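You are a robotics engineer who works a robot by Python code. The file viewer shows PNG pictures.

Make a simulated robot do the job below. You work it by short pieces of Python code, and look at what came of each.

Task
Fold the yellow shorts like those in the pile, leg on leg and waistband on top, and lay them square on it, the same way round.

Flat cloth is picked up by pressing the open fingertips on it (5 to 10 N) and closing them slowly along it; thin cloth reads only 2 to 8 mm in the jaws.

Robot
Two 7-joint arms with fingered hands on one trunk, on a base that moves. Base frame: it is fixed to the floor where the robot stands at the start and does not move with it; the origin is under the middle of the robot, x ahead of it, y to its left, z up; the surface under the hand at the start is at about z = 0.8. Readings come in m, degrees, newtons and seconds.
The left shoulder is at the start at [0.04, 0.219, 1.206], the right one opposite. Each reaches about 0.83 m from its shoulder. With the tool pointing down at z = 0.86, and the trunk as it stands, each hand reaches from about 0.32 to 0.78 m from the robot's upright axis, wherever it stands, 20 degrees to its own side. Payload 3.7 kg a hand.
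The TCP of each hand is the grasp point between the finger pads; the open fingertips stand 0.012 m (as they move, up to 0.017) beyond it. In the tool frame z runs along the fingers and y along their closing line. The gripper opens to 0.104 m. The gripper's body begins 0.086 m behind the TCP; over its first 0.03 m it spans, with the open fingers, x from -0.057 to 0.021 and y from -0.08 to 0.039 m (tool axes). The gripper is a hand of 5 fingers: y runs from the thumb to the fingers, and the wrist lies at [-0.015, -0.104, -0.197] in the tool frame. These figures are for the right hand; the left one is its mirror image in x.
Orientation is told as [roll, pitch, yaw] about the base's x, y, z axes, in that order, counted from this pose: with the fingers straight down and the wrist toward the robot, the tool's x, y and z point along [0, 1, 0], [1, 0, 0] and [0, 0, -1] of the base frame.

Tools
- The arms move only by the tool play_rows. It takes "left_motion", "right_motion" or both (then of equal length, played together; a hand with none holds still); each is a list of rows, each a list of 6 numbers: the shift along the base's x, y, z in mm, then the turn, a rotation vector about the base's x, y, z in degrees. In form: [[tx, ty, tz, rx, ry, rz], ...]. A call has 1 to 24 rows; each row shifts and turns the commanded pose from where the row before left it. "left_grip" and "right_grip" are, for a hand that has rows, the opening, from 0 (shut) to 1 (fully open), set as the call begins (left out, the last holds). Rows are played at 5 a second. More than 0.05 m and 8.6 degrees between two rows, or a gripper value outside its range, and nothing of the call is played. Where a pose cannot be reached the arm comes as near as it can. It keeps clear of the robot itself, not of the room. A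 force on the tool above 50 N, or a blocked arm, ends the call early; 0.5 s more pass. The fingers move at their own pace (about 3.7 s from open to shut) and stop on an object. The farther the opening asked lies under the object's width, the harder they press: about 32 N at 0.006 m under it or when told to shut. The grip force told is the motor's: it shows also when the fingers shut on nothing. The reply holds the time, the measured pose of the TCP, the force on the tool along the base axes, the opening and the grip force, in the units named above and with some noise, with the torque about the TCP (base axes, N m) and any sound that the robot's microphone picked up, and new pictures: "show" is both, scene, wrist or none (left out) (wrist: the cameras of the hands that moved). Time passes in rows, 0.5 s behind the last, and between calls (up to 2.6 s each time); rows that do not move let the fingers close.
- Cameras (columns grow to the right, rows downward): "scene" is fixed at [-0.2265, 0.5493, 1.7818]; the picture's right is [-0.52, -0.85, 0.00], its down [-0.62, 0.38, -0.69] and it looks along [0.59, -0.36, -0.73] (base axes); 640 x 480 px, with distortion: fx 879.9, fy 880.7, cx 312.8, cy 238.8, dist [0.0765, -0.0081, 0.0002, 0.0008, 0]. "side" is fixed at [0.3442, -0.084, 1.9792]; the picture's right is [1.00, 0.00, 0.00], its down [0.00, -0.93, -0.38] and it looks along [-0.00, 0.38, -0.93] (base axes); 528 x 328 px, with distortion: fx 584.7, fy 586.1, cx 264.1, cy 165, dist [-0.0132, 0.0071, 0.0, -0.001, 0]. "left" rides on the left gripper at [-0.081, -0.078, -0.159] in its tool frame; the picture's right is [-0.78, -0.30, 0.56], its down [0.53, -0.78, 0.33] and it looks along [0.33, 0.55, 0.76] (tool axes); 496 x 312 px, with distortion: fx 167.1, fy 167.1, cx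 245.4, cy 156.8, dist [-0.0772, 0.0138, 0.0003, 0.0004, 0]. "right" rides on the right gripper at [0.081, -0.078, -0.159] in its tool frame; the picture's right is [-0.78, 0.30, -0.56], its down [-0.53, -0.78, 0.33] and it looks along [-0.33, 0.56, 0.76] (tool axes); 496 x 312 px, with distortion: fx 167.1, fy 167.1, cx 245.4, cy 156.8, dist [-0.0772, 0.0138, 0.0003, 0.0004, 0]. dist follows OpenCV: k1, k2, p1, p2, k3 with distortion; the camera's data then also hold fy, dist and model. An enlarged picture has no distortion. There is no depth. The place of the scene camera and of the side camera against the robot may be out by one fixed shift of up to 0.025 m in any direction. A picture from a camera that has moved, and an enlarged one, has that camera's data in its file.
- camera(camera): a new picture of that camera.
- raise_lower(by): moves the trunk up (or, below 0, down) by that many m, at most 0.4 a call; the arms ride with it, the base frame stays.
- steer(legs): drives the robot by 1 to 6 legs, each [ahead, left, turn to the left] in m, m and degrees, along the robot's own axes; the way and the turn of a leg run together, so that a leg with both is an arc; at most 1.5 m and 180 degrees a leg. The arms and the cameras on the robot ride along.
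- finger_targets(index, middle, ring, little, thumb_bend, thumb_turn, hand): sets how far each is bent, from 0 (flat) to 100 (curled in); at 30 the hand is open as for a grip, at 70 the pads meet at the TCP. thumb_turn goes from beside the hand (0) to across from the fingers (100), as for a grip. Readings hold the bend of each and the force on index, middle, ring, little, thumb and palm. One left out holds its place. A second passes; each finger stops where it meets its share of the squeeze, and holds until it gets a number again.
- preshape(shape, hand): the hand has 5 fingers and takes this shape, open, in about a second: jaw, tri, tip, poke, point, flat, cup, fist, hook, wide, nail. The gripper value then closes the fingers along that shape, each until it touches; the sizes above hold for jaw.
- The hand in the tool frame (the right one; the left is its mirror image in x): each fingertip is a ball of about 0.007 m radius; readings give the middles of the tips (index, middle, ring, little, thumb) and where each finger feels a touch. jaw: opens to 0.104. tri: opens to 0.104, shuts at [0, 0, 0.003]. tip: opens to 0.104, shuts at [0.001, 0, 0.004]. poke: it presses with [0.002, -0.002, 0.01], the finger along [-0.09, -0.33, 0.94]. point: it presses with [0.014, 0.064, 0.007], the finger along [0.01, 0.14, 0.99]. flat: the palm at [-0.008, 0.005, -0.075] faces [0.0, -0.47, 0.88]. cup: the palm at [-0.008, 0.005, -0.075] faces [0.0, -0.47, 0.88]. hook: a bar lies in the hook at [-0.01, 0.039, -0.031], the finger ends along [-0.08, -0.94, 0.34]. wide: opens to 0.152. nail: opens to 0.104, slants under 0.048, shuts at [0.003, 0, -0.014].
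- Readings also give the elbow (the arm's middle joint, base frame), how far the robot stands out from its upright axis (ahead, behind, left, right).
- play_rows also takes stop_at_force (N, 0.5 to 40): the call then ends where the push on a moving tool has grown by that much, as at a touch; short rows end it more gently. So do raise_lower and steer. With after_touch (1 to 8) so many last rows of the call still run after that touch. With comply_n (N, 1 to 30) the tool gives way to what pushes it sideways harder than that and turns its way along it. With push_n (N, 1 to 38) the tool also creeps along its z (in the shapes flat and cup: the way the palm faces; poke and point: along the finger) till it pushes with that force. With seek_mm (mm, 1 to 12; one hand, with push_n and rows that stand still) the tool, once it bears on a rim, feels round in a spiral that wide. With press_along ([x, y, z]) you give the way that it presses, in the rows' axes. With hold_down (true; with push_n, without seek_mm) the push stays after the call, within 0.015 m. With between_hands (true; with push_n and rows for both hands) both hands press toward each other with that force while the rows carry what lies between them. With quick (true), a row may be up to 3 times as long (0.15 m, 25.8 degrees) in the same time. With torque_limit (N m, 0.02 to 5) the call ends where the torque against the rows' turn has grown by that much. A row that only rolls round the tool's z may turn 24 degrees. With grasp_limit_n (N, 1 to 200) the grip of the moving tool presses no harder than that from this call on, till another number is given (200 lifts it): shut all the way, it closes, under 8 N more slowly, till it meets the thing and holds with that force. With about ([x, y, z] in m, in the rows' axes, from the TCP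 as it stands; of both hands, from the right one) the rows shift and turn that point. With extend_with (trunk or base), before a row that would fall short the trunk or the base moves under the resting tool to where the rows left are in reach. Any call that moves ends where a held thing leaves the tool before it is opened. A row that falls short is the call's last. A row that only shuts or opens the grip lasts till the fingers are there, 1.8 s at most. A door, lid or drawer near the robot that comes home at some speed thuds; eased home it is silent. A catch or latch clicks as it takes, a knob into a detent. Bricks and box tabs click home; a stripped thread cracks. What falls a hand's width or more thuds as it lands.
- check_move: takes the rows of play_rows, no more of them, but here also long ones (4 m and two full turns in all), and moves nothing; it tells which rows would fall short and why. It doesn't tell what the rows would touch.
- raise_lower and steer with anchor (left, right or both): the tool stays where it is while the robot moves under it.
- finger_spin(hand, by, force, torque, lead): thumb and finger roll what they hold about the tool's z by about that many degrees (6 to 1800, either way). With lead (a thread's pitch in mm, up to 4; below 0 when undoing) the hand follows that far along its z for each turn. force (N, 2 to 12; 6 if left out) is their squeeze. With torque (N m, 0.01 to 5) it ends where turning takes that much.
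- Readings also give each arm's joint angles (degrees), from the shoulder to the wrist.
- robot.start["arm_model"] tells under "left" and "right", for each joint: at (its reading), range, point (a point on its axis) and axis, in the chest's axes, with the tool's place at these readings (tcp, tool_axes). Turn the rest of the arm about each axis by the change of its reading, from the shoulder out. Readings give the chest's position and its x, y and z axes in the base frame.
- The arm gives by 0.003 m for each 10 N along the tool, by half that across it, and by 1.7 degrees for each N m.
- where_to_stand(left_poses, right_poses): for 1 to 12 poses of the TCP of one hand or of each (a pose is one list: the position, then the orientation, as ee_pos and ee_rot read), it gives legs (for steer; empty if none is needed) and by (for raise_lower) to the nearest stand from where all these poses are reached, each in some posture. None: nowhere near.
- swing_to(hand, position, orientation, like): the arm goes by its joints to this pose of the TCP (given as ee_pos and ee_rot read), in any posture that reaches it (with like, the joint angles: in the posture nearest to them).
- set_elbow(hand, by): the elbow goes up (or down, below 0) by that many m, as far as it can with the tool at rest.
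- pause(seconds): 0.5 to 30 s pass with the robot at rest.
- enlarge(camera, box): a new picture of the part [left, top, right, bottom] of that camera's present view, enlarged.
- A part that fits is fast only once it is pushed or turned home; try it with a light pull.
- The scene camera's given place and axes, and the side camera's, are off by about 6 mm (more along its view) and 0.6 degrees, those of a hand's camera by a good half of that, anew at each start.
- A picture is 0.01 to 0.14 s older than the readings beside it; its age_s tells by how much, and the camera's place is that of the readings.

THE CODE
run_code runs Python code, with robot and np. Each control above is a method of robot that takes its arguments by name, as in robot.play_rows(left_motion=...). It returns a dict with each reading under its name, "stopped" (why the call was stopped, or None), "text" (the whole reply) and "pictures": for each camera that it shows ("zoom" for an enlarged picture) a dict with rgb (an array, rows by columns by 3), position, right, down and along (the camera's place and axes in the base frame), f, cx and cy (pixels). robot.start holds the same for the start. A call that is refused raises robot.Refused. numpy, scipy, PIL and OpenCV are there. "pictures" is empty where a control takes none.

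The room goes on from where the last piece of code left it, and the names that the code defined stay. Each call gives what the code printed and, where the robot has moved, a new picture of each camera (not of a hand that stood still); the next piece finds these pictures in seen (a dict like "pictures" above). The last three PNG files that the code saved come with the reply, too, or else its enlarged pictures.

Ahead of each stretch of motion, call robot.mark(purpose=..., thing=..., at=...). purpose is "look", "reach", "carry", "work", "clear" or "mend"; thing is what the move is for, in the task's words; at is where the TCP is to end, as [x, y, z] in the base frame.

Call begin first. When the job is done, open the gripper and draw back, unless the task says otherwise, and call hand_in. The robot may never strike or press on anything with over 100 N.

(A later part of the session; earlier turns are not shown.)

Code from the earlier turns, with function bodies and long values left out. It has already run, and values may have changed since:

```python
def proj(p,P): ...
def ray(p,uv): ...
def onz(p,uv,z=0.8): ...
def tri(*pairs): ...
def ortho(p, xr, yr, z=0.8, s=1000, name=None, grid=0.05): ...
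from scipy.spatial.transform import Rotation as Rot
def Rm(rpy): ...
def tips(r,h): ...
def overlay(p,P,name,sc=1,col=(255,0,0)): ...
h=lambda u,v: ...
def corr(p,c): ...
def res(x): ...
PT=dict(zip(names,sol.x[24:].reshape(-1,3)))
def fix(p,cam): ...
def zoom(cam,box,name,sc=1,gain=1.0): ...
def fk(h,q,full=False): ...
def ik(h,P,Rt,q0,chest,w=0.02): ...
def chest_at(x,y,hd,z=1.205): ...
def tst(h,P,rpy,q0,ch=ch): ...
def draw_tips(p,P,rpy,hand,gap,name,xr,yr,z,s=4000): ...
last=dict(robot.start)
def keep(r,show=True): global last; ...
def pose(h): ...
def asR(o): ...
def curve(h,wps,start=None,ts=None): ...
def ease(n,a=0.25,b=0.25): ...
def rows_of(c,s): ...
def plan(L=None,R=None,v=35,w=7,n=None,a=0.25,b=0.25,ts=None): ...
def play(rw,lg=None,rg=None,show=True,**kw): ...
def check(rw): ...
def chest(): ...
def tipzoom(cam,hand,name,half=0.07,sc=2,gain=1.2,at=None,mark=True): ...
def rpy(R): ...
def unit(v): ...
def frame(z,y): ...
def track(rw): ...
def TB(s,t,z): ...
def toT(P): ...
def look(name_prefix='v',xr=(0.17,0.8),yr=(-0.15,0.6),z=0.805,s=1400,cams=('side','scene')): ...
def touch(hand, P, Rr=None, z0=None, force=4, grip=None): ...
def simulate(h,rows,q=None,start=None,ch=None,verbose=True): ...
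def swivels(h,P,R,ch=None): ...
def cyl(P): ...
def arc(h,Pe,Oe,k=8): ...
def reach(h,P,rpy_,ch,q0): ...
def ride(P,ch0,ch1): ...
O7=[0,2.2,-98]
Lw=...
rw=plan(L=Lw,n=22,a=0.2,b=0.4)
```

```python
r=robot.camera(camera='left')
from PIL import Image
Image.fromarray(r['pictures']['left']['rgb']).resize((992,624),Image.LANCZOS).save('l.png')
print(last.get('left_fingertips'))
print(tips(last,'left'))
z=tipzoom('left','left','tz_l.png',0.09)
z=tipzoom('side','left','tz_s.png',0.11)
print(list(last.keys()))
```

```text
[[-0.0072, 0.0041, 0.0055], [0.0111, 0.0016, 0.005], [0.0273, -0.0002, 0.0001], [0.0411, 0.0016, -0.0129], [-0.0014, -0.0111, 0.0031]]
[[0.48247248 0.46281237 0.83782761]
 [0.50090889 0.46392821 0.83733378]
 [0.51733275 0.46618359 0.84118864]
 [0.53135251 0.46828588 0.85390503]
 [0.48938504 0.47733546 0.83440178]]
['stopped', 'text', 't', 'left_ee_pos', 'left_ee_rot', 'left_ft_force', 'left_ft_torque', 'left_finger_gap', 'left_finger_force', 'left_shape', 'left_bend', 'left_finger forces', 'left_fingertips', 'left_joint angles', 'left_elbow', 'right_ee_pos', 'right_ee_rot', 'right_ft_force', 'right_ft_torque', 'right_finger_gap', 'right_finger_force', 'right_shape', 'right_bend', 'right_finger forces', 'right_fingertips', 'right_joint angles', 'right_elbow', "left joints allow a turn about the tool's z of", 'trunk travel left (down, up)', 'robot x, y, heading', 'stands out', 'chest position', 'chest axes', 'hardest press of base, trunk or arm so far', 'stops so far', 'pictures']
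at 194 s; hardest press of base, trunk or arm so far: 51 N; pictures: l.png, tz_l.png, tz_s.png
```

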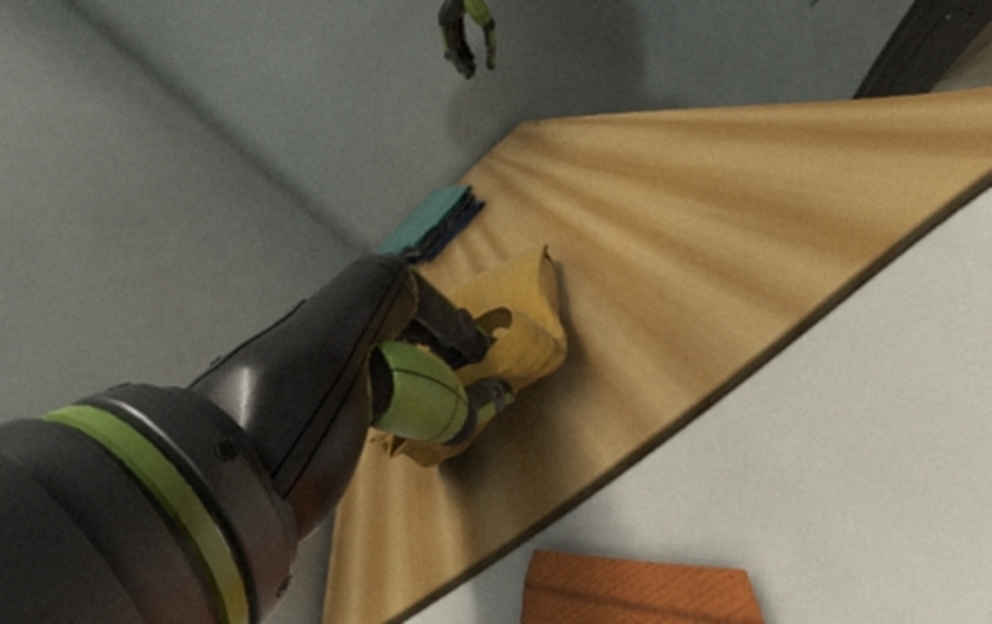

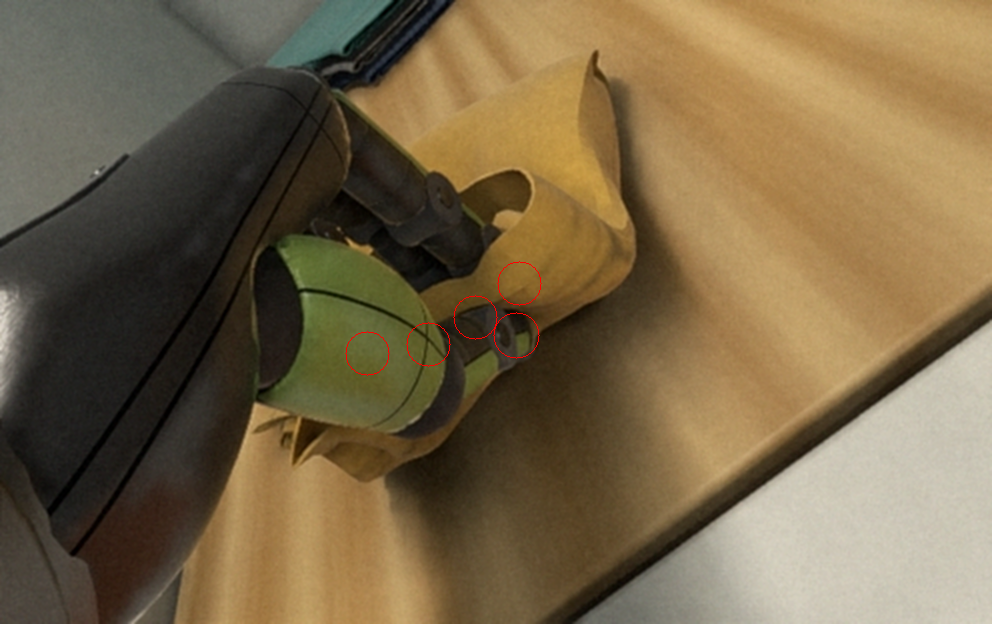

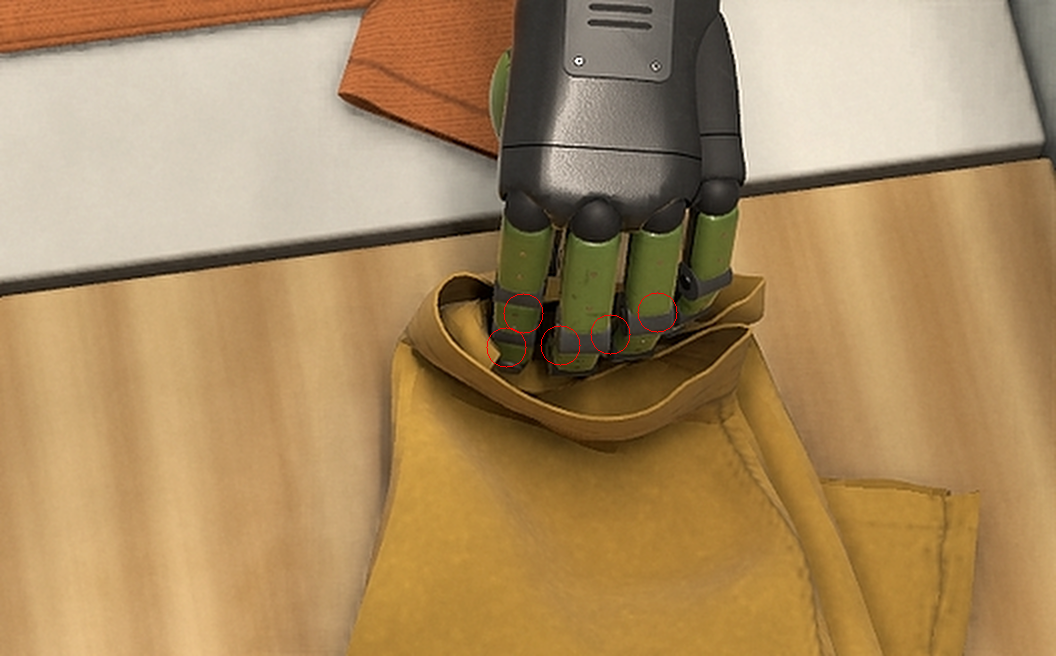

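```python
P,R=pose('left')
for L in ([((0.491,0.482,0.838),[0,-22,-94]),((0.494,0.492,0.90),[0,-20,-94])],
          [((0.491,0.482,0.838),[0,-26,-94]),((0.494,0.492,0.90),[0,-26,-94])]):
    rw=plan(L=L,v=12)
    print(check(rw))
print(last['left_joint angles'], robot.start['arm_model']['left'])
```

```text
13 rows: every row is in reach
left fingertips at the last pose, as now bent (base frame): [[0.486, 0.487, 0.897], [0.504, 0.488, 0.896], [0.522, 0.49, 0.9], [0.536, 0.492, 0.913], [0.493, 0.501, 0.894]]
None
13 rows: every row is in reach
left fingertips at the last pose, as now bent (base frame): [[0.486, 0.487, 0.898], [0.504, 0.487, 0.897], [0.522, 0.49, 0.9], [0.536, 0.493, 0.913], [0.493, 0.5, 0.893]]
None
[28.0, 72.0, -49.9, 38.1, 149.3, -93.3, -122.2] {'at': [-16.33, 68.86, 51.81, 123.82, 77.68, -94.32, 16.56], 'range': [[-66.0, 170.0], [-23.0, 147.0], [-147.0, 147.0], [2.0, 144.0], [-164.0, 164.0], [-115.0, 115.0], [-172.0, 172.0]], 'point': [[0.0385, 0.1479, 0.001], [0.0385, 0.2164, 0.0011], [0.0289, 0.3052, -0.0316], [0.0225, 0.5181, -0.0974], [0.0971, 0.5101, -0.0379], [0.2405, 0.4533, 0.0881], [0.2735, 0.4536, 0.0441]], 'axis': [[0.0, -1.0, -0.0023], [0.96, 0.0006, -0.2799], [0.101, -0.9335, 0.3442], [0.5931, -0.2213, -0.7741], [-0.7198, 0.285, -0.633], [-0.2258, -0.9584, -0.1747], [-0.6003, -0.0044, 0.7998]], 'slides': [False, False, False, False, False, False, False], 'tcp': [0.3446, 0.4393, -0.1094], 'tool_axes': [[-0.0022, 1.0, 0.0038], [1.0, 0.0023, -0.0019], [-0.0019, 0.0038, -1.0]]}
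at 194 s; hardest press of base, trunk or arm so far: 51 N; pictures: scene, side
```

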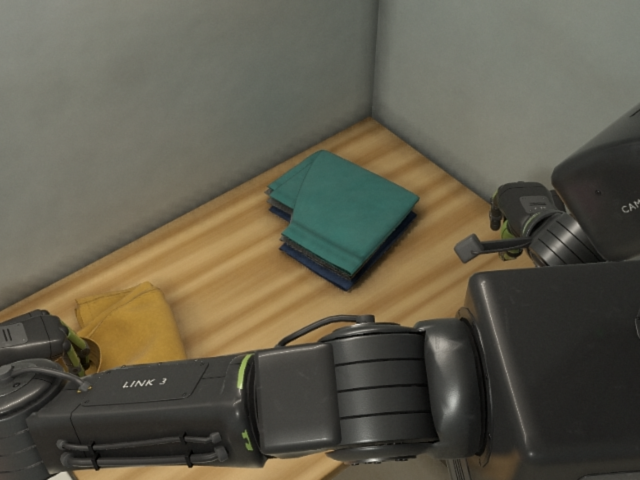

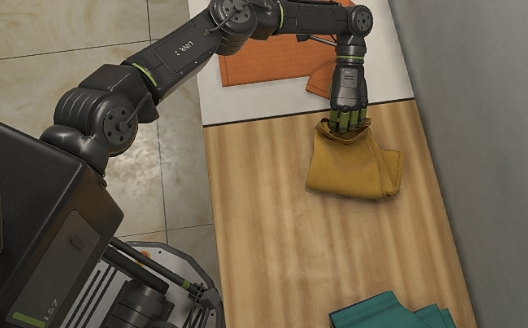

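```python
L=[((0.491,0.483,0.839),[0,-23,-94]),((0.493,0.499,0.858),[0,-24,-94]),((0.497,0.503,0.91),[0,-24,-94])]
rw=plan(L=L,v=10)
check(rw)
robot.mark(purpose='clear',thing='waistband of the yellow shorts',at=[0.497,0.503,0.91])
r=play(rw,lg=0.3)
look('v', (0.36,0.74),(0.24,0.56),0.81,cams=('side',))
z=tipzoom('left','left','tz_l.png',0.11,at=np.array([0.5,0.45,0.82]),mark=False)
```

```text
14 rows: every row is in reach
left fingertips at the last pose, as now bent (base frame): [[0.489, 0.498, 0.907], [0.507, 0.498, 0.906], [0.524, 0.501, 0.91], [0.539, 0.504, 0.923], [0.496, 0.512, 0.903]]
left [0.496  0.5025 0.9102] [0.0, -24.0, -93.7] F [-0.3, 0.1, 0.6] gap 0.0324 gf 0.1 ff [0.0, 0.1, 0.0, 0.0, 0.0, 0.0] 
   q [34.7, 75.0, -47.1, 32.0, 146.3, -104.3, -118.5] elb [0.271, 0.5438, 1.133]
right [ 0.3376 -0.0852  0.9503] [-0.1, -19.8, -28.0] F [-1.2, -1.3, -0.5] gap 0.0259 gf 0.0 ff [0.0, 0.0, 0.0, 0.0, 0.0, 0.0] 
   q [21.9, 5.5, -50.4, 126.2, -25.1, -99.8, 44.4] elb [0.01, -0.1679, 0.914]
t 198.1 stopped None base [-0.0442, 0.1156, -24.9] chest [-0.0432, 0.1182, 1.2029]
["left joints allow a turn about the tool's z of: [10.0, -20.0]", 'hardest press of base, trunk or arm so far: 51 N', 'stops so far: 1']
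at 198 s; hardest press of base, trunk or arm so far: 51 N; pictures: scene, left, side, v_side.png, tz_l.png
```

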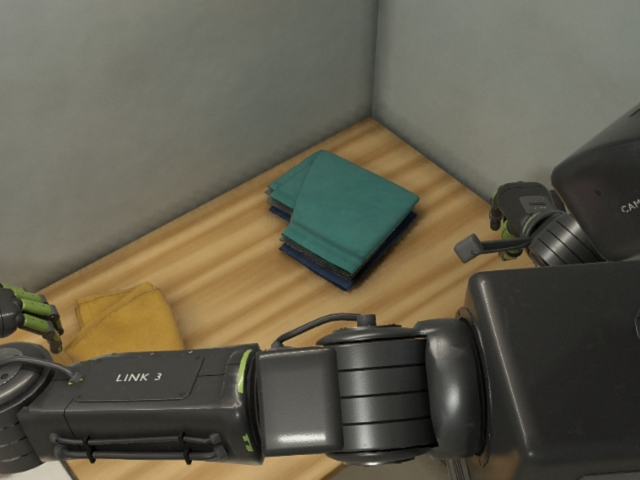

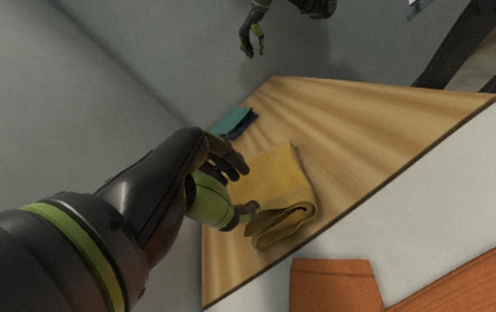

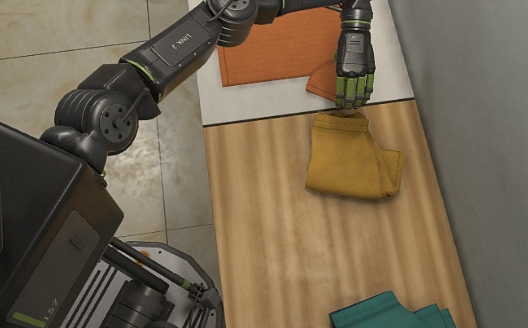

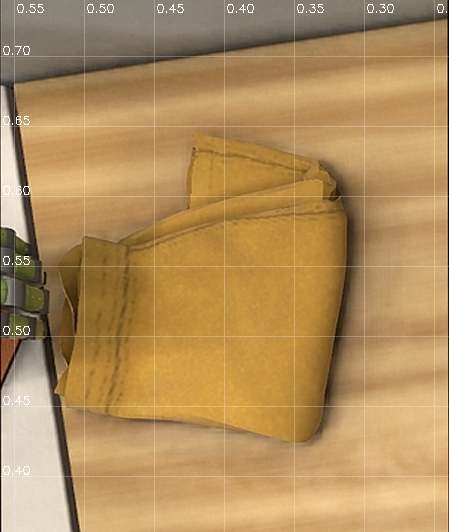

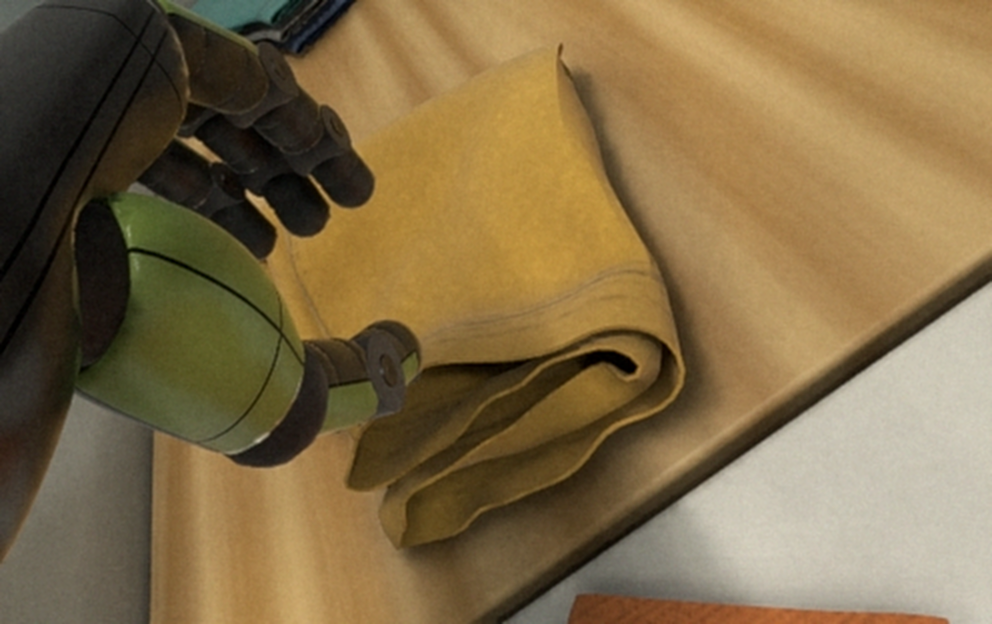

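```python
zs=zoom('side',[290,100,420,210],'zs.png',sc=2,gain=1.1)
zp=zoom('scene',[250,135,440,300],'zp.png',sc=2,gain=1.4)
zr=zoom('right',[60,45,210,165],'zr.png',sc=2,gain=1.4)
```

```text
at 198 s; hardest press of base, trunk or arm so far: 51 N; pictures: zs.png, zp.png, zr.png
```

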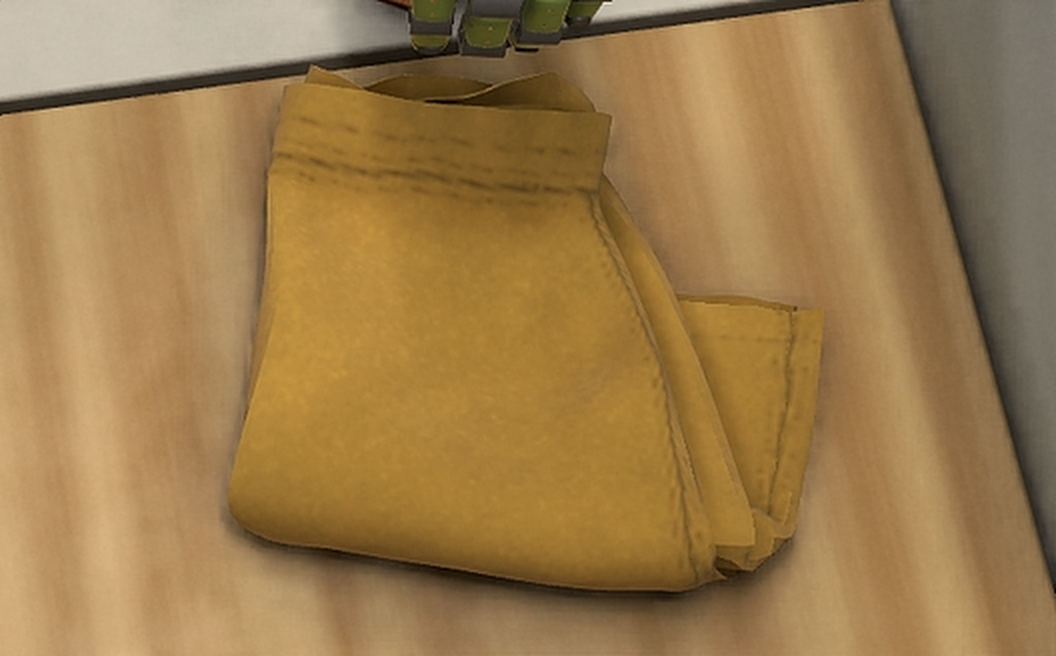

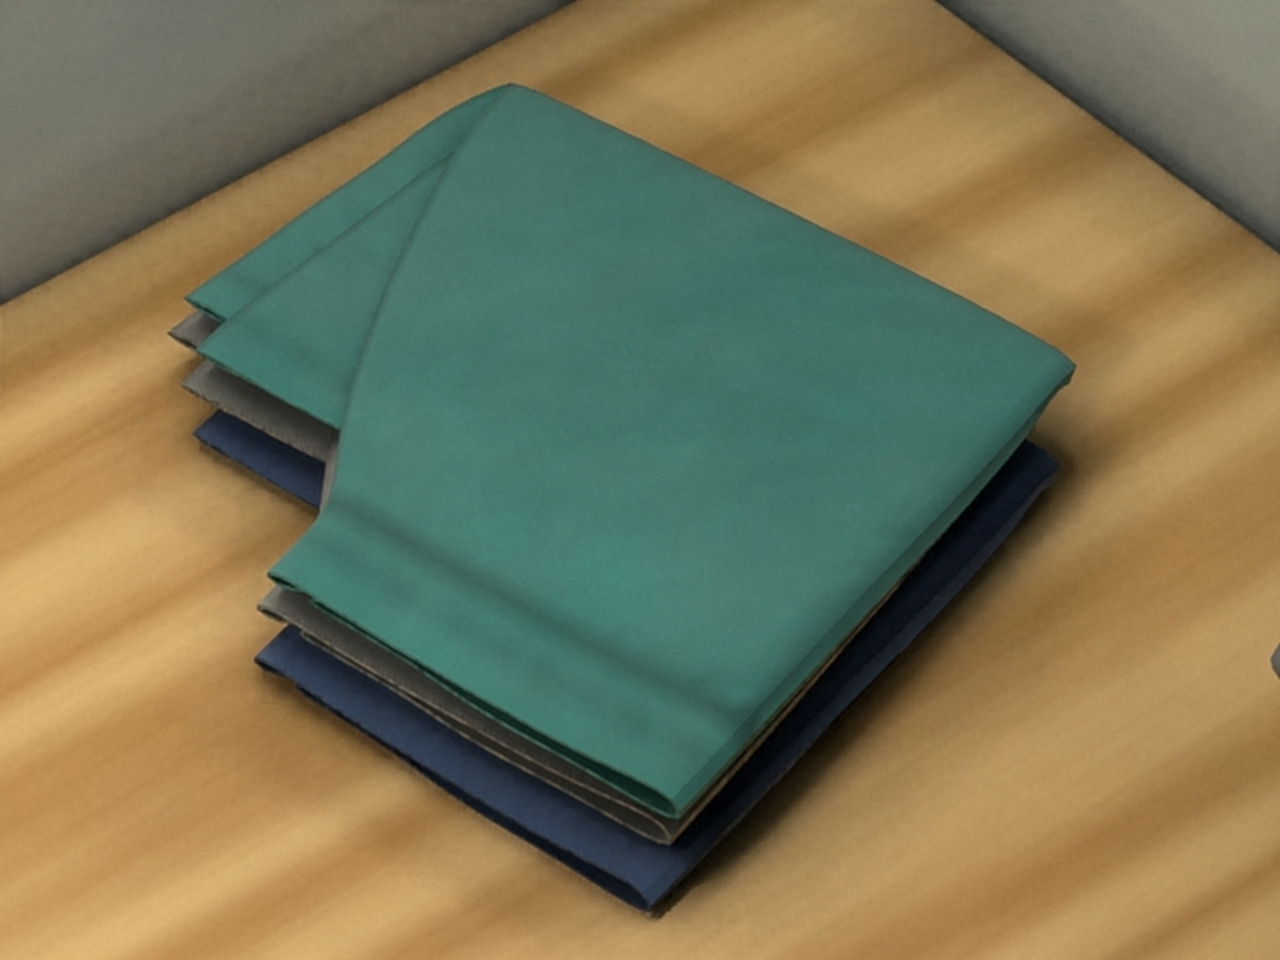

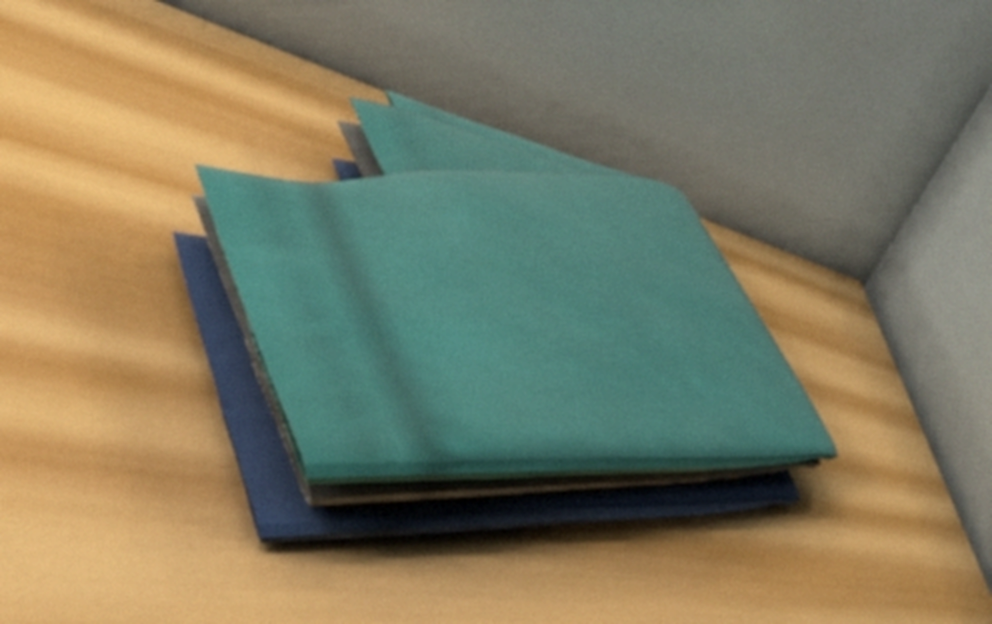

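```python
zl=z
print('waist far top',tri((zs,(611,116)),(zl,(348,487))))
print('waist far low',tri((zs,(590,105)),(zl,(400,548))))
print('waist near',tri((zs,(287,85)),(zl,(665,335))))
print('waist near2',tri((zs,(311,66)),(zl,(684,380))))
print('fold near',tri((zs,(230,500)),(zl,(560,47))))
print(onz(zs,[(230,505),(262,538),(450,565),(680,590),(715,580),(790,540),(823,310)],0.815).round(3))
print(onz(zs,[(287,85),(611,116),(268,178),(600,192)],0.83).round(3))
zc=zoom('scene',[40,260,220,380],'zc.png',sc=2,gain=1.4)
o1=ortho(zp,(0.42,0.78),(-0.16,0.18),z=0.84,s=2000,name='op.png')
o2=ortho(zs,(0.36,0.72),(0.24,0.58),z=0.82,s=2000,name='oy.png')
```

```text
waist far top (array([0.5689, 0.4928, 0.8249]), [0.0001, 0.0001])
waist far low (array([0.5653, 0.5079, 0.8038]), [0.0001, 0.0001])
waist near (array([0.449 , 0.5036, 0.8284]), [0.0002, 0.0002])
waist near2 (array([0.4551, 0.5143, 0.8224]), [0.0035, 0.0035])
fold near (array([0.4253, 0.3419, 0.8222]), [0.0012, 0.0012])
[[0.425 0.343 0.815]
 [0.436 0.33  0.815]
 [0.502 0.32  0.815]
 [0.583 0.311 0.815]
 [0.596 0.315 0.815]
 [0.623 0.33  0.815]
 [0.643 0.419 0.815]]
[[0.449 0.503 0.83 ]
 [0.568 0.49  0.83 ]
 [0.441 0.465 0.83 ]
 [0.562 0.459 0.83 ]]
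at 198 s; hardest press of base, trunk or arm so far: 51 N; pictures: zc.png, op.png, oy.png
```

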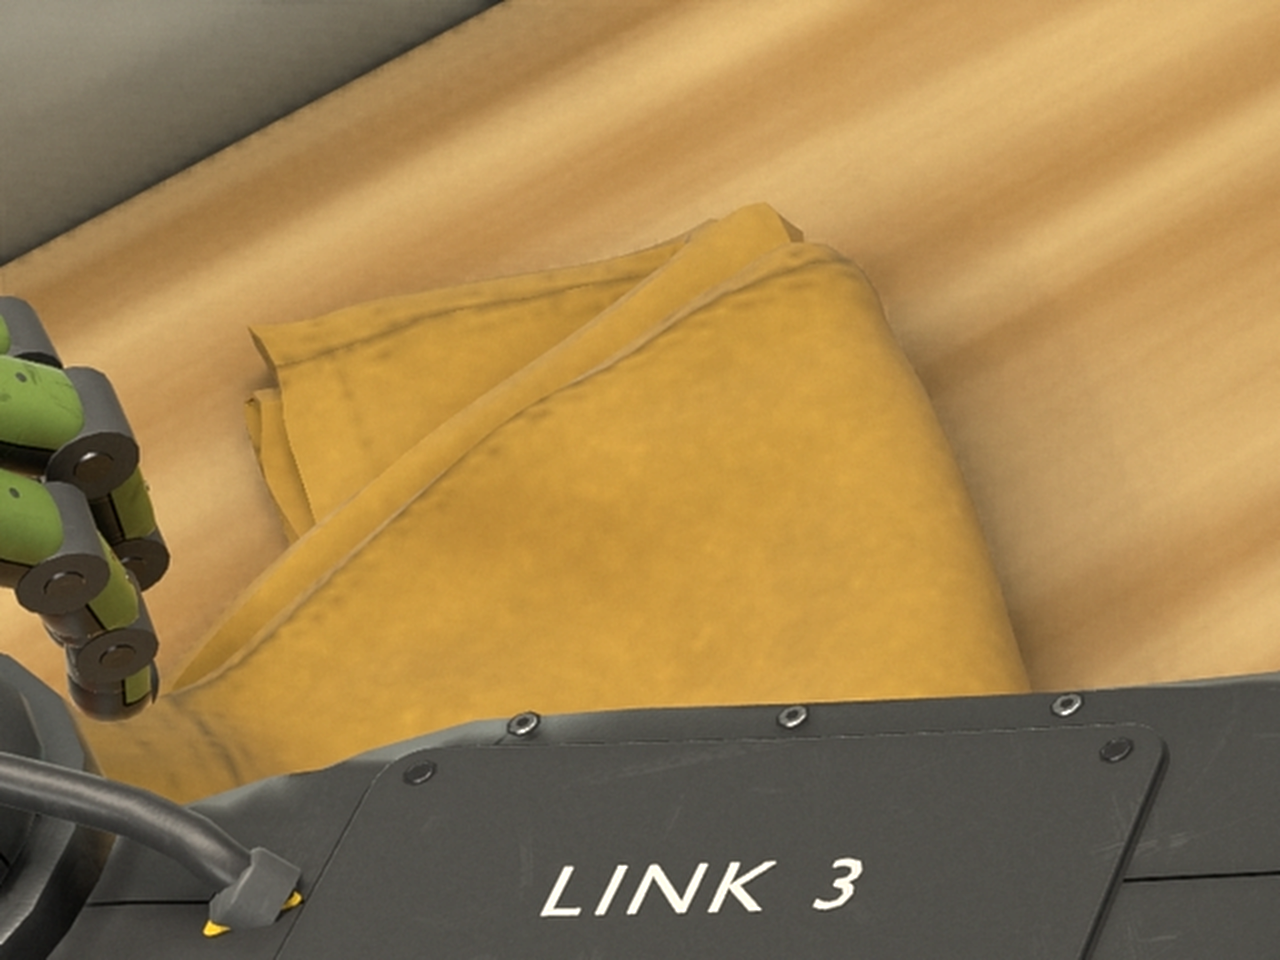

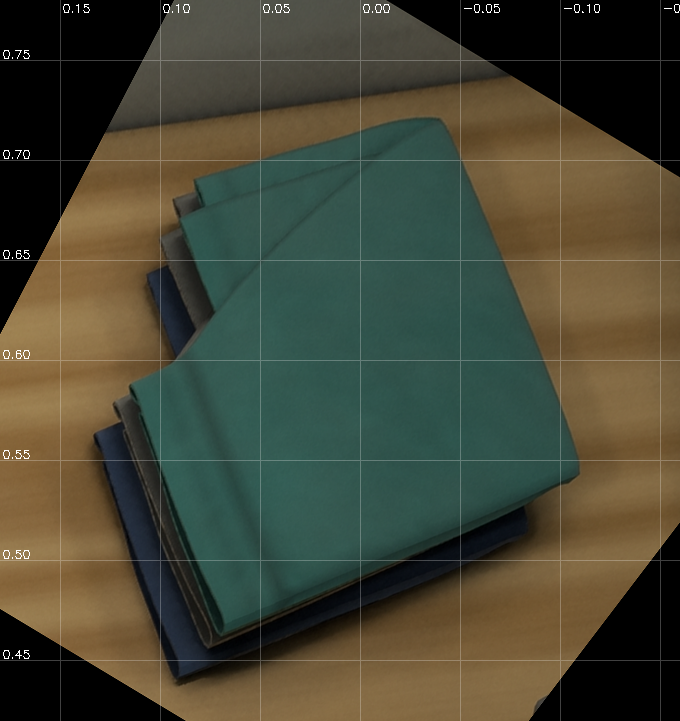

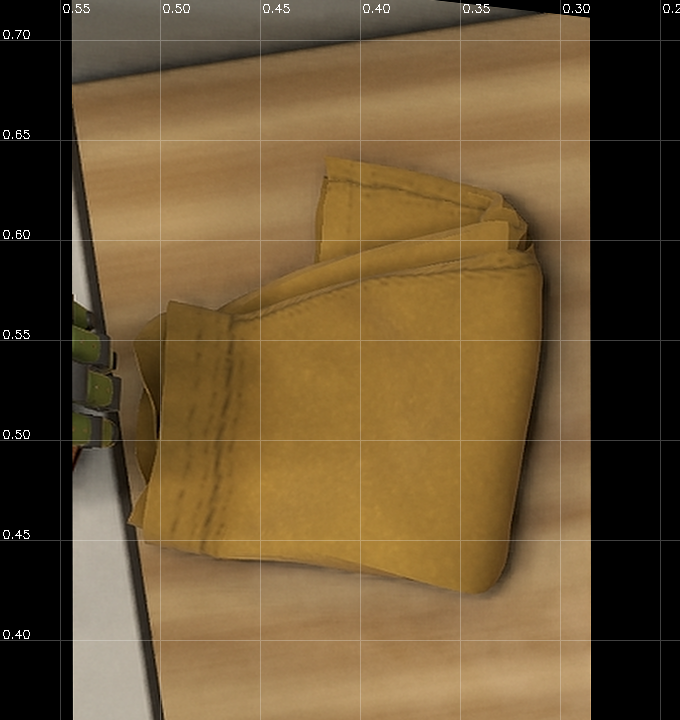

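```python
A=np.array([0.424,0.331]); a=np.radians(-7.2); ev=np.array([np.cos(a),np.sin(a)]); eu=np.array([-ev[1],ev[0]])
B=np.array([0.546,-0.1115]); b=np.radians(23.4); fv=np.array([np.cos(b),np.sin(b)]); fu=np.array([-fv[1],fv[0]])
def YP(v,u,z): return np.r_[A+v*ev+u*eu,z]
def PP(v,u,z): return np.r_[B+v*fv+u*fu,z]
def toY(P): P=np.atleast_2d(P); return np.c_[(P[:,:2]-A)@ev,(P[:,:2]-A)@eu,P[:,2]].round(4)
def toP(P): P=np.atleast_2d(P); return np.c_[(P[:,:2]-B)@fv,(P[:,:2]-B)@fu,P[:,2]].round(4)
print(toY(onz(zs,[(230,505),(262,538),(450,565),(680,590),(715,580),(790,540),(823,310)],0.813)))
print(toY([[0.5689,0.4928,0.8249],[0.5653,0.5079,0.8038],[0.449,0.5036,0.8284]]))
print(toP([PT[k] for k in('pw_far','pw_near','pf_far','pf_near','pl1','pl2','navy_near','navy_far')]))
yaw0=-97.2; yaw1=-66.6
G=YP(0.088,0.019,0.816)
r1=plan(L=[(YP(0.088,0.05,0.89),[0,-2,yaw0]),(YP(0.088,0.019,0.84),[0,3,yaw0]),(G,[0,3,yaw0])],v=30)
q,st,_=simulate('left',r1['left'])
def seg(st,W,n=8):
    P,R=st; out=[]
    for Pn,rn in W:
        Rn=Rm(rn); d=(np.array(Pn)-P)*1000/n; w=np.degrees(Rot.from_matrix(Rn@R.T).as_rotvec())/n
        out+= [np.r_[d,w]]*n; P,R=np.array(Pn),Rn
    return np.array(out)
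for pit in (3,15,25,35):
    print('pitch',pit); qq,s2=q,st
    for W in [(YP(0.088,0.045,0.816),[0,3,yaw0]),(YP(0.088,0.06,0.94),[0,3,yaw0]),(PP(0.089,0.24,0.955),[0,pit/2,yaw1]),(PP(0.089,0.13,0.91),[0,pit,yaw1]),(PP(0.089,0.05,0.858),[0,pit,yaw1]),(PP(0.089,0.04,0.93),[0,3,yaw1])]:
        print(np.round(W[0],3),end=' '); qq,s2,_=simulate('left',seg(s2,[W]),q=qq,start=s2)
```

```text
[[-8.000e-04  1.240e-02  8.130e-01]
 [ 1.170e-02  1.400e-03  8.130e-01]
 [ 7.900e-02 -3.000e-04  8.130e-01]
 [ 1.606e-01  7.000e-04  8.130e-01]
 [ 1.727e-01  6.000e-03  8.130e-01]
 [ 1.984e-01  2.450e-02  8.130e-01]
 [ 2.067e-01  1.155e-01  8.130e-01]]
[[0.1235 0.1787 0.8249]
 [0.118  0.1932 0.8038]
 [0.0032 0.1744 0.8284]]
[[ 1.271e-01  1.914e-01  8.413e-01]
 [-2.000e-03  1.951e-01  8.352e-01]
 [ 1.867e-01  1.000e-03  8.438e-01]
 [ 3.000e-04 -1.000e-04  8.366e-01]
 [ 1.956e-01  1.348e-01  8.386e-01]
 [ 2.116e-01  1.188e-01  8.365e-01]
 [-2.000e-04  2.021e-01  8.050e-01]
 [ 1.309e-01  1.948e-01  8.082e-01]]
left elbow t min 0.033 z min 1.115 wrist t min -0.103 end elbow [0.282 0.53  1.115] q [ 37.  71. -54.  74. 115. -65. -86.] maxerr 0.0
pitch 3
[0.517 0.365 0.816] left elbow t min 0.033 z min 1.115 wrist t min -0.099 end elbow [0.279 0.534 1.118] q [ 36.  72. -54.  71. 117. -67. -90.] maxerr 0.0
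[0.519 0.379 0.94 ] left elbow t min 0.041 z min 1.126 wrist t min -0.076 end elbow [0.266 0.556 1.166] q [ 45.  81. -49.  79. 118. -79. -81.] maxerr 0.0
[0.532 0.144 0.955] left elbow t min -0.029 z min 1.119 wrist t min -0.285 end elbow [0.333 0.475 1.119] q [ 57.  60. -55.  98.  81. -63. -10.] maxerr 0.0
[0.576 0.043 0.91 ] left elbow t min -0.142 z min 1.092 wrist t min -0.396 end elbow [0.373 0.367 1.092] q [ 62.  39. -60.  76.  73. -62. -12.] maxerr 0.0
[ 0.608 -0.03   0.858] left elbow t min -0.241 z min 1.082 wrist t min -0.473 end elbow [0.375 0.267 1.083] q [ 65.  21. -62.  49.  73. -56. -23.] maxerr 0.0
[ 0.612 -0.039  0.93 ] left elbow t min -0.244 z min 1.086 wrist t min -0.483 end elbow [0.387 0.265 1.115] q [ 71.  21. -61.  52.  73. -63. -19.] maxerr 0.0
pitch 15
[0.517 0.365 0.816] left elbow t min 0.033 z min 1.115 wrist t min -0.099 end elbow [0.279 0.534 1.118] q [ 36.  72. -54.  71. 117. -67. -90.] maxerr 0.0
[0.519 0.379 0.94 ] left elbow t min 0.041 z min 1.126 wrist t min -0.076 end elbow [0.266 0.556 1.166] q [ 45.  81. -49.  79. 118. -79. -81.] maxerr 0.0
[0.532 0.144 0.955] left elbow t min -0.049 z min 1.119 wrist t min -0.306 end elbow [0.345 0.457 1.119] q [ 60.  56. -56.  95.  79. -71.  -9.] maxerr 0.0
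[0.576 0.043 0.91 ] left elbow t min -0.188 z min 1.107 wrist t min -0.439 end elbow [0.385 0.322 1.108] q [ 68.  31. -63.  66.  72. -74. -13.] maxerr 0.0
[ 0.608 -0.03   0.858] left elbow t min -0.307 z min 1.105 wrist t min -0.516 end elbow [0.372 0.2   1.113] q [ 72.   9. -64.  28.  72. -65. -28.] maxerr 0.0
[ 0.612 -0.039  0.93 ] left elbow t min -0.296 z min 1.111 wrist t min -0.512 end elbow [0.386 0.265 1.113] q [ 71.  21. -60.  52.  72. -63. -19.] maxerr 0.0
pitch 25
[0.517 0.365 0.816] left elbow t min 0.033 z min 1.115 wrist t min -0.099 end elbow [0.279 0.534 1.118] q [ 36.  72. -54.  71. 117. -67. -90.] maxerr 0.0
[0.519 0.379 0.94 ] left elbow t min 0.041 z min 1.126 wrist t min -0.076 end elbow [0.266 0.556 1.166] q [ 45.  81. -49.  79. 118. -79. -81.] maxerr 0.0
[0.532 0.144 0.955] left elbow t min -0.066 z min 1.121 wrist t min -0.323 end elbow [0.355 0.44  1.121] q [ 63.  53. -57.  93.  78. -77.  -8.] maxerr 0.0
[0.576 0.043 0.91 ] left elbow t min -0.232 z min 1.115 wrist t min -0.476 end elbow [0.39  0.278 1.122] q [ 73.  24. -66.  55.  71. -82. -15.] maxerr 0.0
[ 0.608 -0.03   0.858] left elbow t min -0.362 z min 1.122 wrist t min -0.541 end elbow [0.352 0.141 1.14 ] q [ 77.  -2. -66.   8.  70. -67. -35.] maxerr 7.4
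[ 0.612 -0.039  0.93 ] left elbow t min -0.361 z min 1.112 wrist t min -0.538 end elbow [0.386 0.264 1.112] q [ 70.  21. -60.  52.  72. -63. -19.] maxerr 3.9
pitch 35
[0.517 0.365 0.816] left elbow t min 0.033 z min 1.115 wrist t min -0.099 end elbow [0.279 0.534 1.118] q [ 36.  72. -54.  71. 117. -67. -90.] maxerr 0.0
[0.519 0.379 0.94 ] left elbow t min 0.041 z min 1.126 wrist t min -0.076 end elbow [0.266 0.556 1.166] q [ 45.  81. -49.  79. 118. -79. -81.] maxerr 0.0
[0.532 0.144 0.955] left elbow t min -0.085 z min 1.122 wrist t min -0.342 end elbow [0.364 0.423 1.122] q [ 65.  50. -59.  90.  77. -82.  -8.] maxerr 0.0
[0.576 0.043 0.91 ] left elbow t min -0.286 z min 1.121 wrist t min -0.513 end elbow [0.385 0.223 1.139] q [ 77.  14. -69.  38.  69. -88. -20.] maxerr 0.0
[ 0.608 -0.03   0.858] left elbow t min -0.371 z min 1.141 wrist t min -0.558 end elbow [0.347 0.131 1.142] q [ 77.  -4. -68.   8.  66. -71. -31.] maxerr 19.1
[ 0.612 -0.039  0.93 ] left elbow t min -0.369 z min 1.108 wrist t min -0.553 end elbow [0.384 0.262 1.108] q [ 70.  20. -57.  52.  70. -64. -19.] maxerr 14.1
at 198 s; hardest press of base, trunk or arm so far: 51 N; pictures: none, as the robot has not moved
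```

```python
rw=plan(L=[(YP(0.086,0.06,0.895),[0,-4,yaw0]),(YP(0.088,0.022,0.862),[0,2,yaw0]),(YP(0.088,0.019,0.838),[0,3,yaw0])],v=25,a=0.25,b=0.35)
check(rw)
robot.mark(purpose='reach',thing='cross fold of the yellow shorts',at=YP(0.088,0.019,0.815).round(3).tolist())
r=play(rw,lg=0.52)
print(toY(tips(last,'left')))
z=tipzoom('left','left','tz_l.png',0.09)
z2=tipzoom('side','left','tz_s.png',0.11)
z3=tipzoom('right','left','tz_r.png',0.12)
```

```text
12 rows: every row is in reach
left fingertips at the last pose, as now bent (base frame): [[0.505, 0.318, 0.833], [0.522, 0.315, 0.833], [0.539, 0.313, 0.836], [0.553, 0.308, 0.849], [0.517, 0.363, 0.836]]
left [0.514  0.3389 0.838 ] [0.0, 2.5, -97.4] F [0.2, 0.2, 0.4] gap 0.0536 gf 0.1 ff [0.0, 0.0, 0.0, 0.0, 0.0, 0.0] 
   q [39.3, 73.3, -54.8, 77.3, 116.0, -65.8, -84.2] elb [0.2789, 0.5361, 1.1279]
right [ 0.3376 -0.0852  0.9503] [-0.1, -19.8, -28.0] F [-1.2, -1.1, -0.6] gap 0.0259 gf 0.0 ff [0.0, 0.0, 0.1, 0.0, 0.1, 0.0] 
   q [22.0, 5.4, -50.5, 126.2, -25.2, -99.8, 44.4] elb [0.01, -0.1679, 0.914]
t 201.9 stopped None base [-0.0442, 0.1156, -24.9] chest [-0.0431, 0.1175, 1.2029]
["left joints allow a turn about the tool's z of: [110.0, -40.0]", 'hardest press of base, trunk or arm so far: 51 N', 'stops so far: 1']
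[[ 0.0815 -0.0146  0.8326]
 [ 0.1001 -0.0143  0.8329]
 [ 0.1157 -0.0151  0.836 ]
 [ 0.1301 -0.0185  0.8485]
 [ 0.0889  0.0541  0.8369]]
Traceback (most recent call last):
  File "code79", line 8, in <module>
    z3=tipzoom('right','left','tz_r.png',0.12)
  File "code12", line 12, in tipzoom
    q=zoom(cam,box,None,sc,gain)
  File "code8", line 4, in zoom
    r=robot.enlarge(camera=cam,box=[int(round(b)) for b in box])
Refused: -35426 is not a number from 0 to 496
at 202 s; hardest press of base, trunk or arm so far: 51 N; pictures: scene, left, side, tz_l.png, tz_s.png
```

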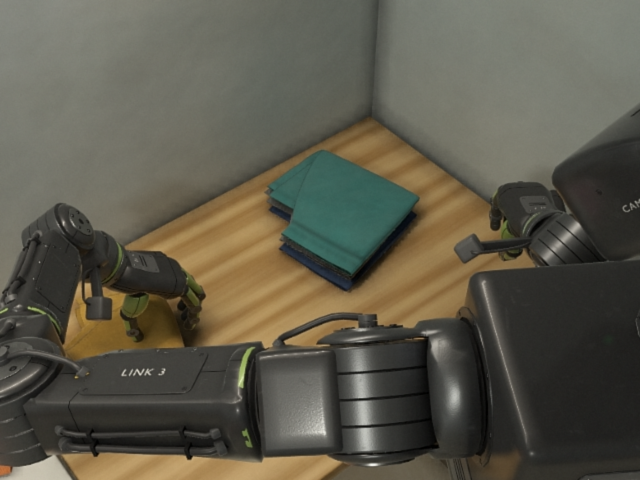

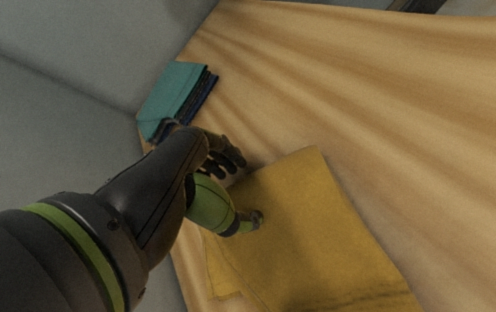

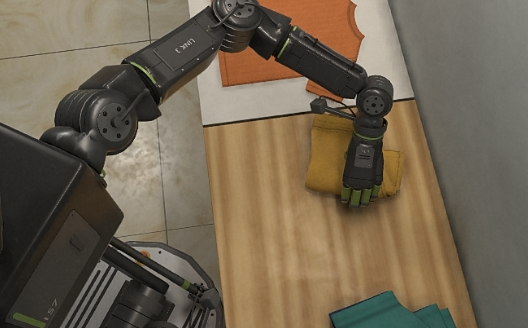

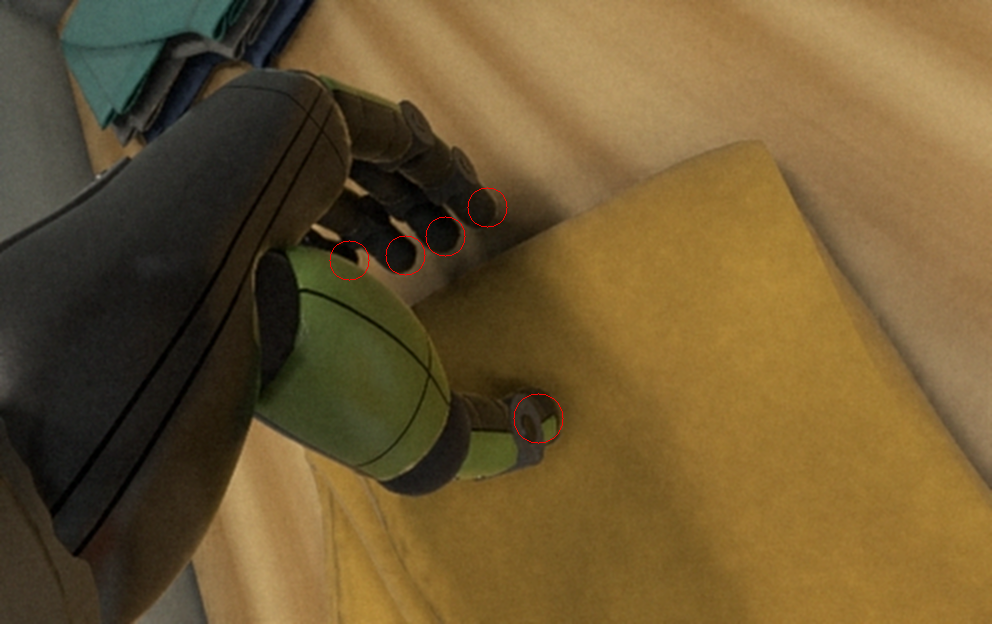

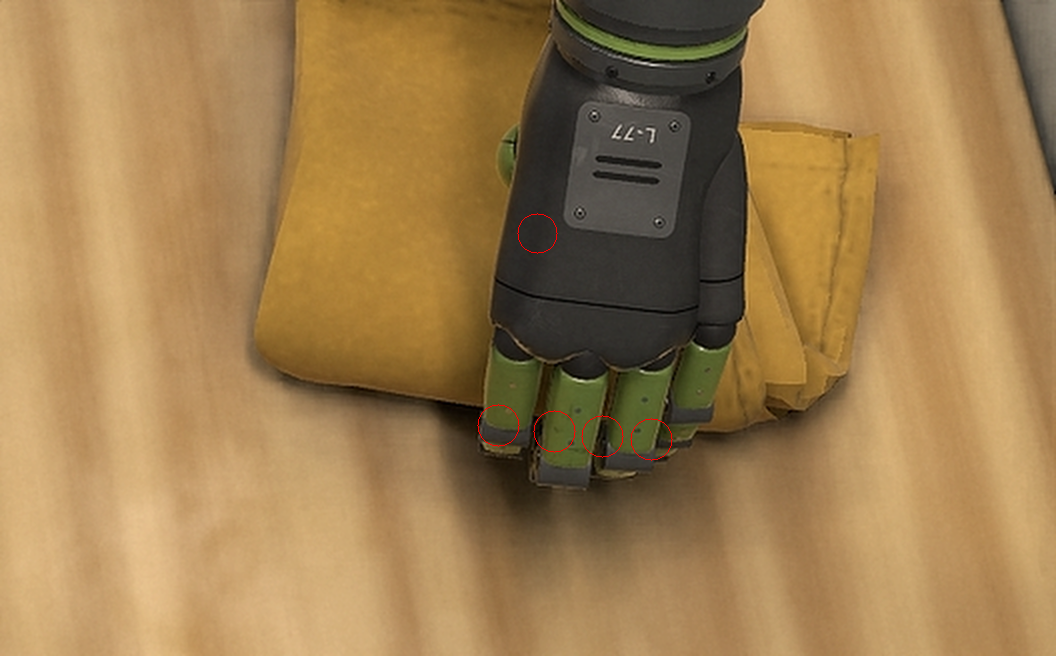

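```python
rows=[[0,0,-4.5,0,0,0]]*4+[[0,0,-3,0,0,0]]*4
r=play({'left':rows},stop_at_force=5)
print(toY(tips(last,'left')))
z=tipzoom('left','left','tz_l.png',0.09)
z2=tipzoom('scene','left','tz_s.png',0.11,mark=False)
```

```text
left [0.514  0.3386 0.8168] [0.1, 2.7, -97.4] F [-0.3, -0.1, 3.5] gap 0.0536 gf 0.1 ff [0.0, 0.1, 0.0, 0.0, 0.0, 0.1] 
   q [37.6, 71.3, -54.9, 74.9, 115.6, -64.4, -86.2] elb [0.2811, 0.5309, 1.118]
right [ 0.3376 -0.0851  0.9504] [-0.1, -19.8, -28.0] F [-1.1, -1.2, -0.5] gap 0.0259 gf 0.2 ff [0.0, 0.0, 0.0, 0.1, 0.0, 0.1] 
   q [22.0, 5.3, -50.5, 126.1, -25.3, -99.8, 44.4] elb [0.01, -0.1679, 0.914]
t 203.9 stopped stopped in row 8 (left hand): the force on the tool changed by as much as was asked; the commanded pose now lies on the row's line, as far along as the tool got base [-0.0442, 0.1156, -24.9] chest [-0.0435, 0.117, 1.203]
["left joints allow a turn about the tool's z of: [110.0, -40.0]", 'hardest press of base, trunk or arm so far: 51 N', 'stops so far: 1', "stopped in row 8 (left hand): the force on the tool changed by as much as was asked; the commanded pose now lies on the row's line, as far along as the tool got"]
[[ 0.0815 -0.0148  0.8113]
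 [ 0.1001 -0.0146  0.8116]
 [ 0.1157 -0.0154  0.8147]
 [ 0.1301 -0.0189  0.8272]
 [ 0.089   0.0538  0.8158]]
at 204 s; hardest press of base, trunk or arm so far: 51 N; pictures: scene, left, side, tz_l.png, tz_s.png
```

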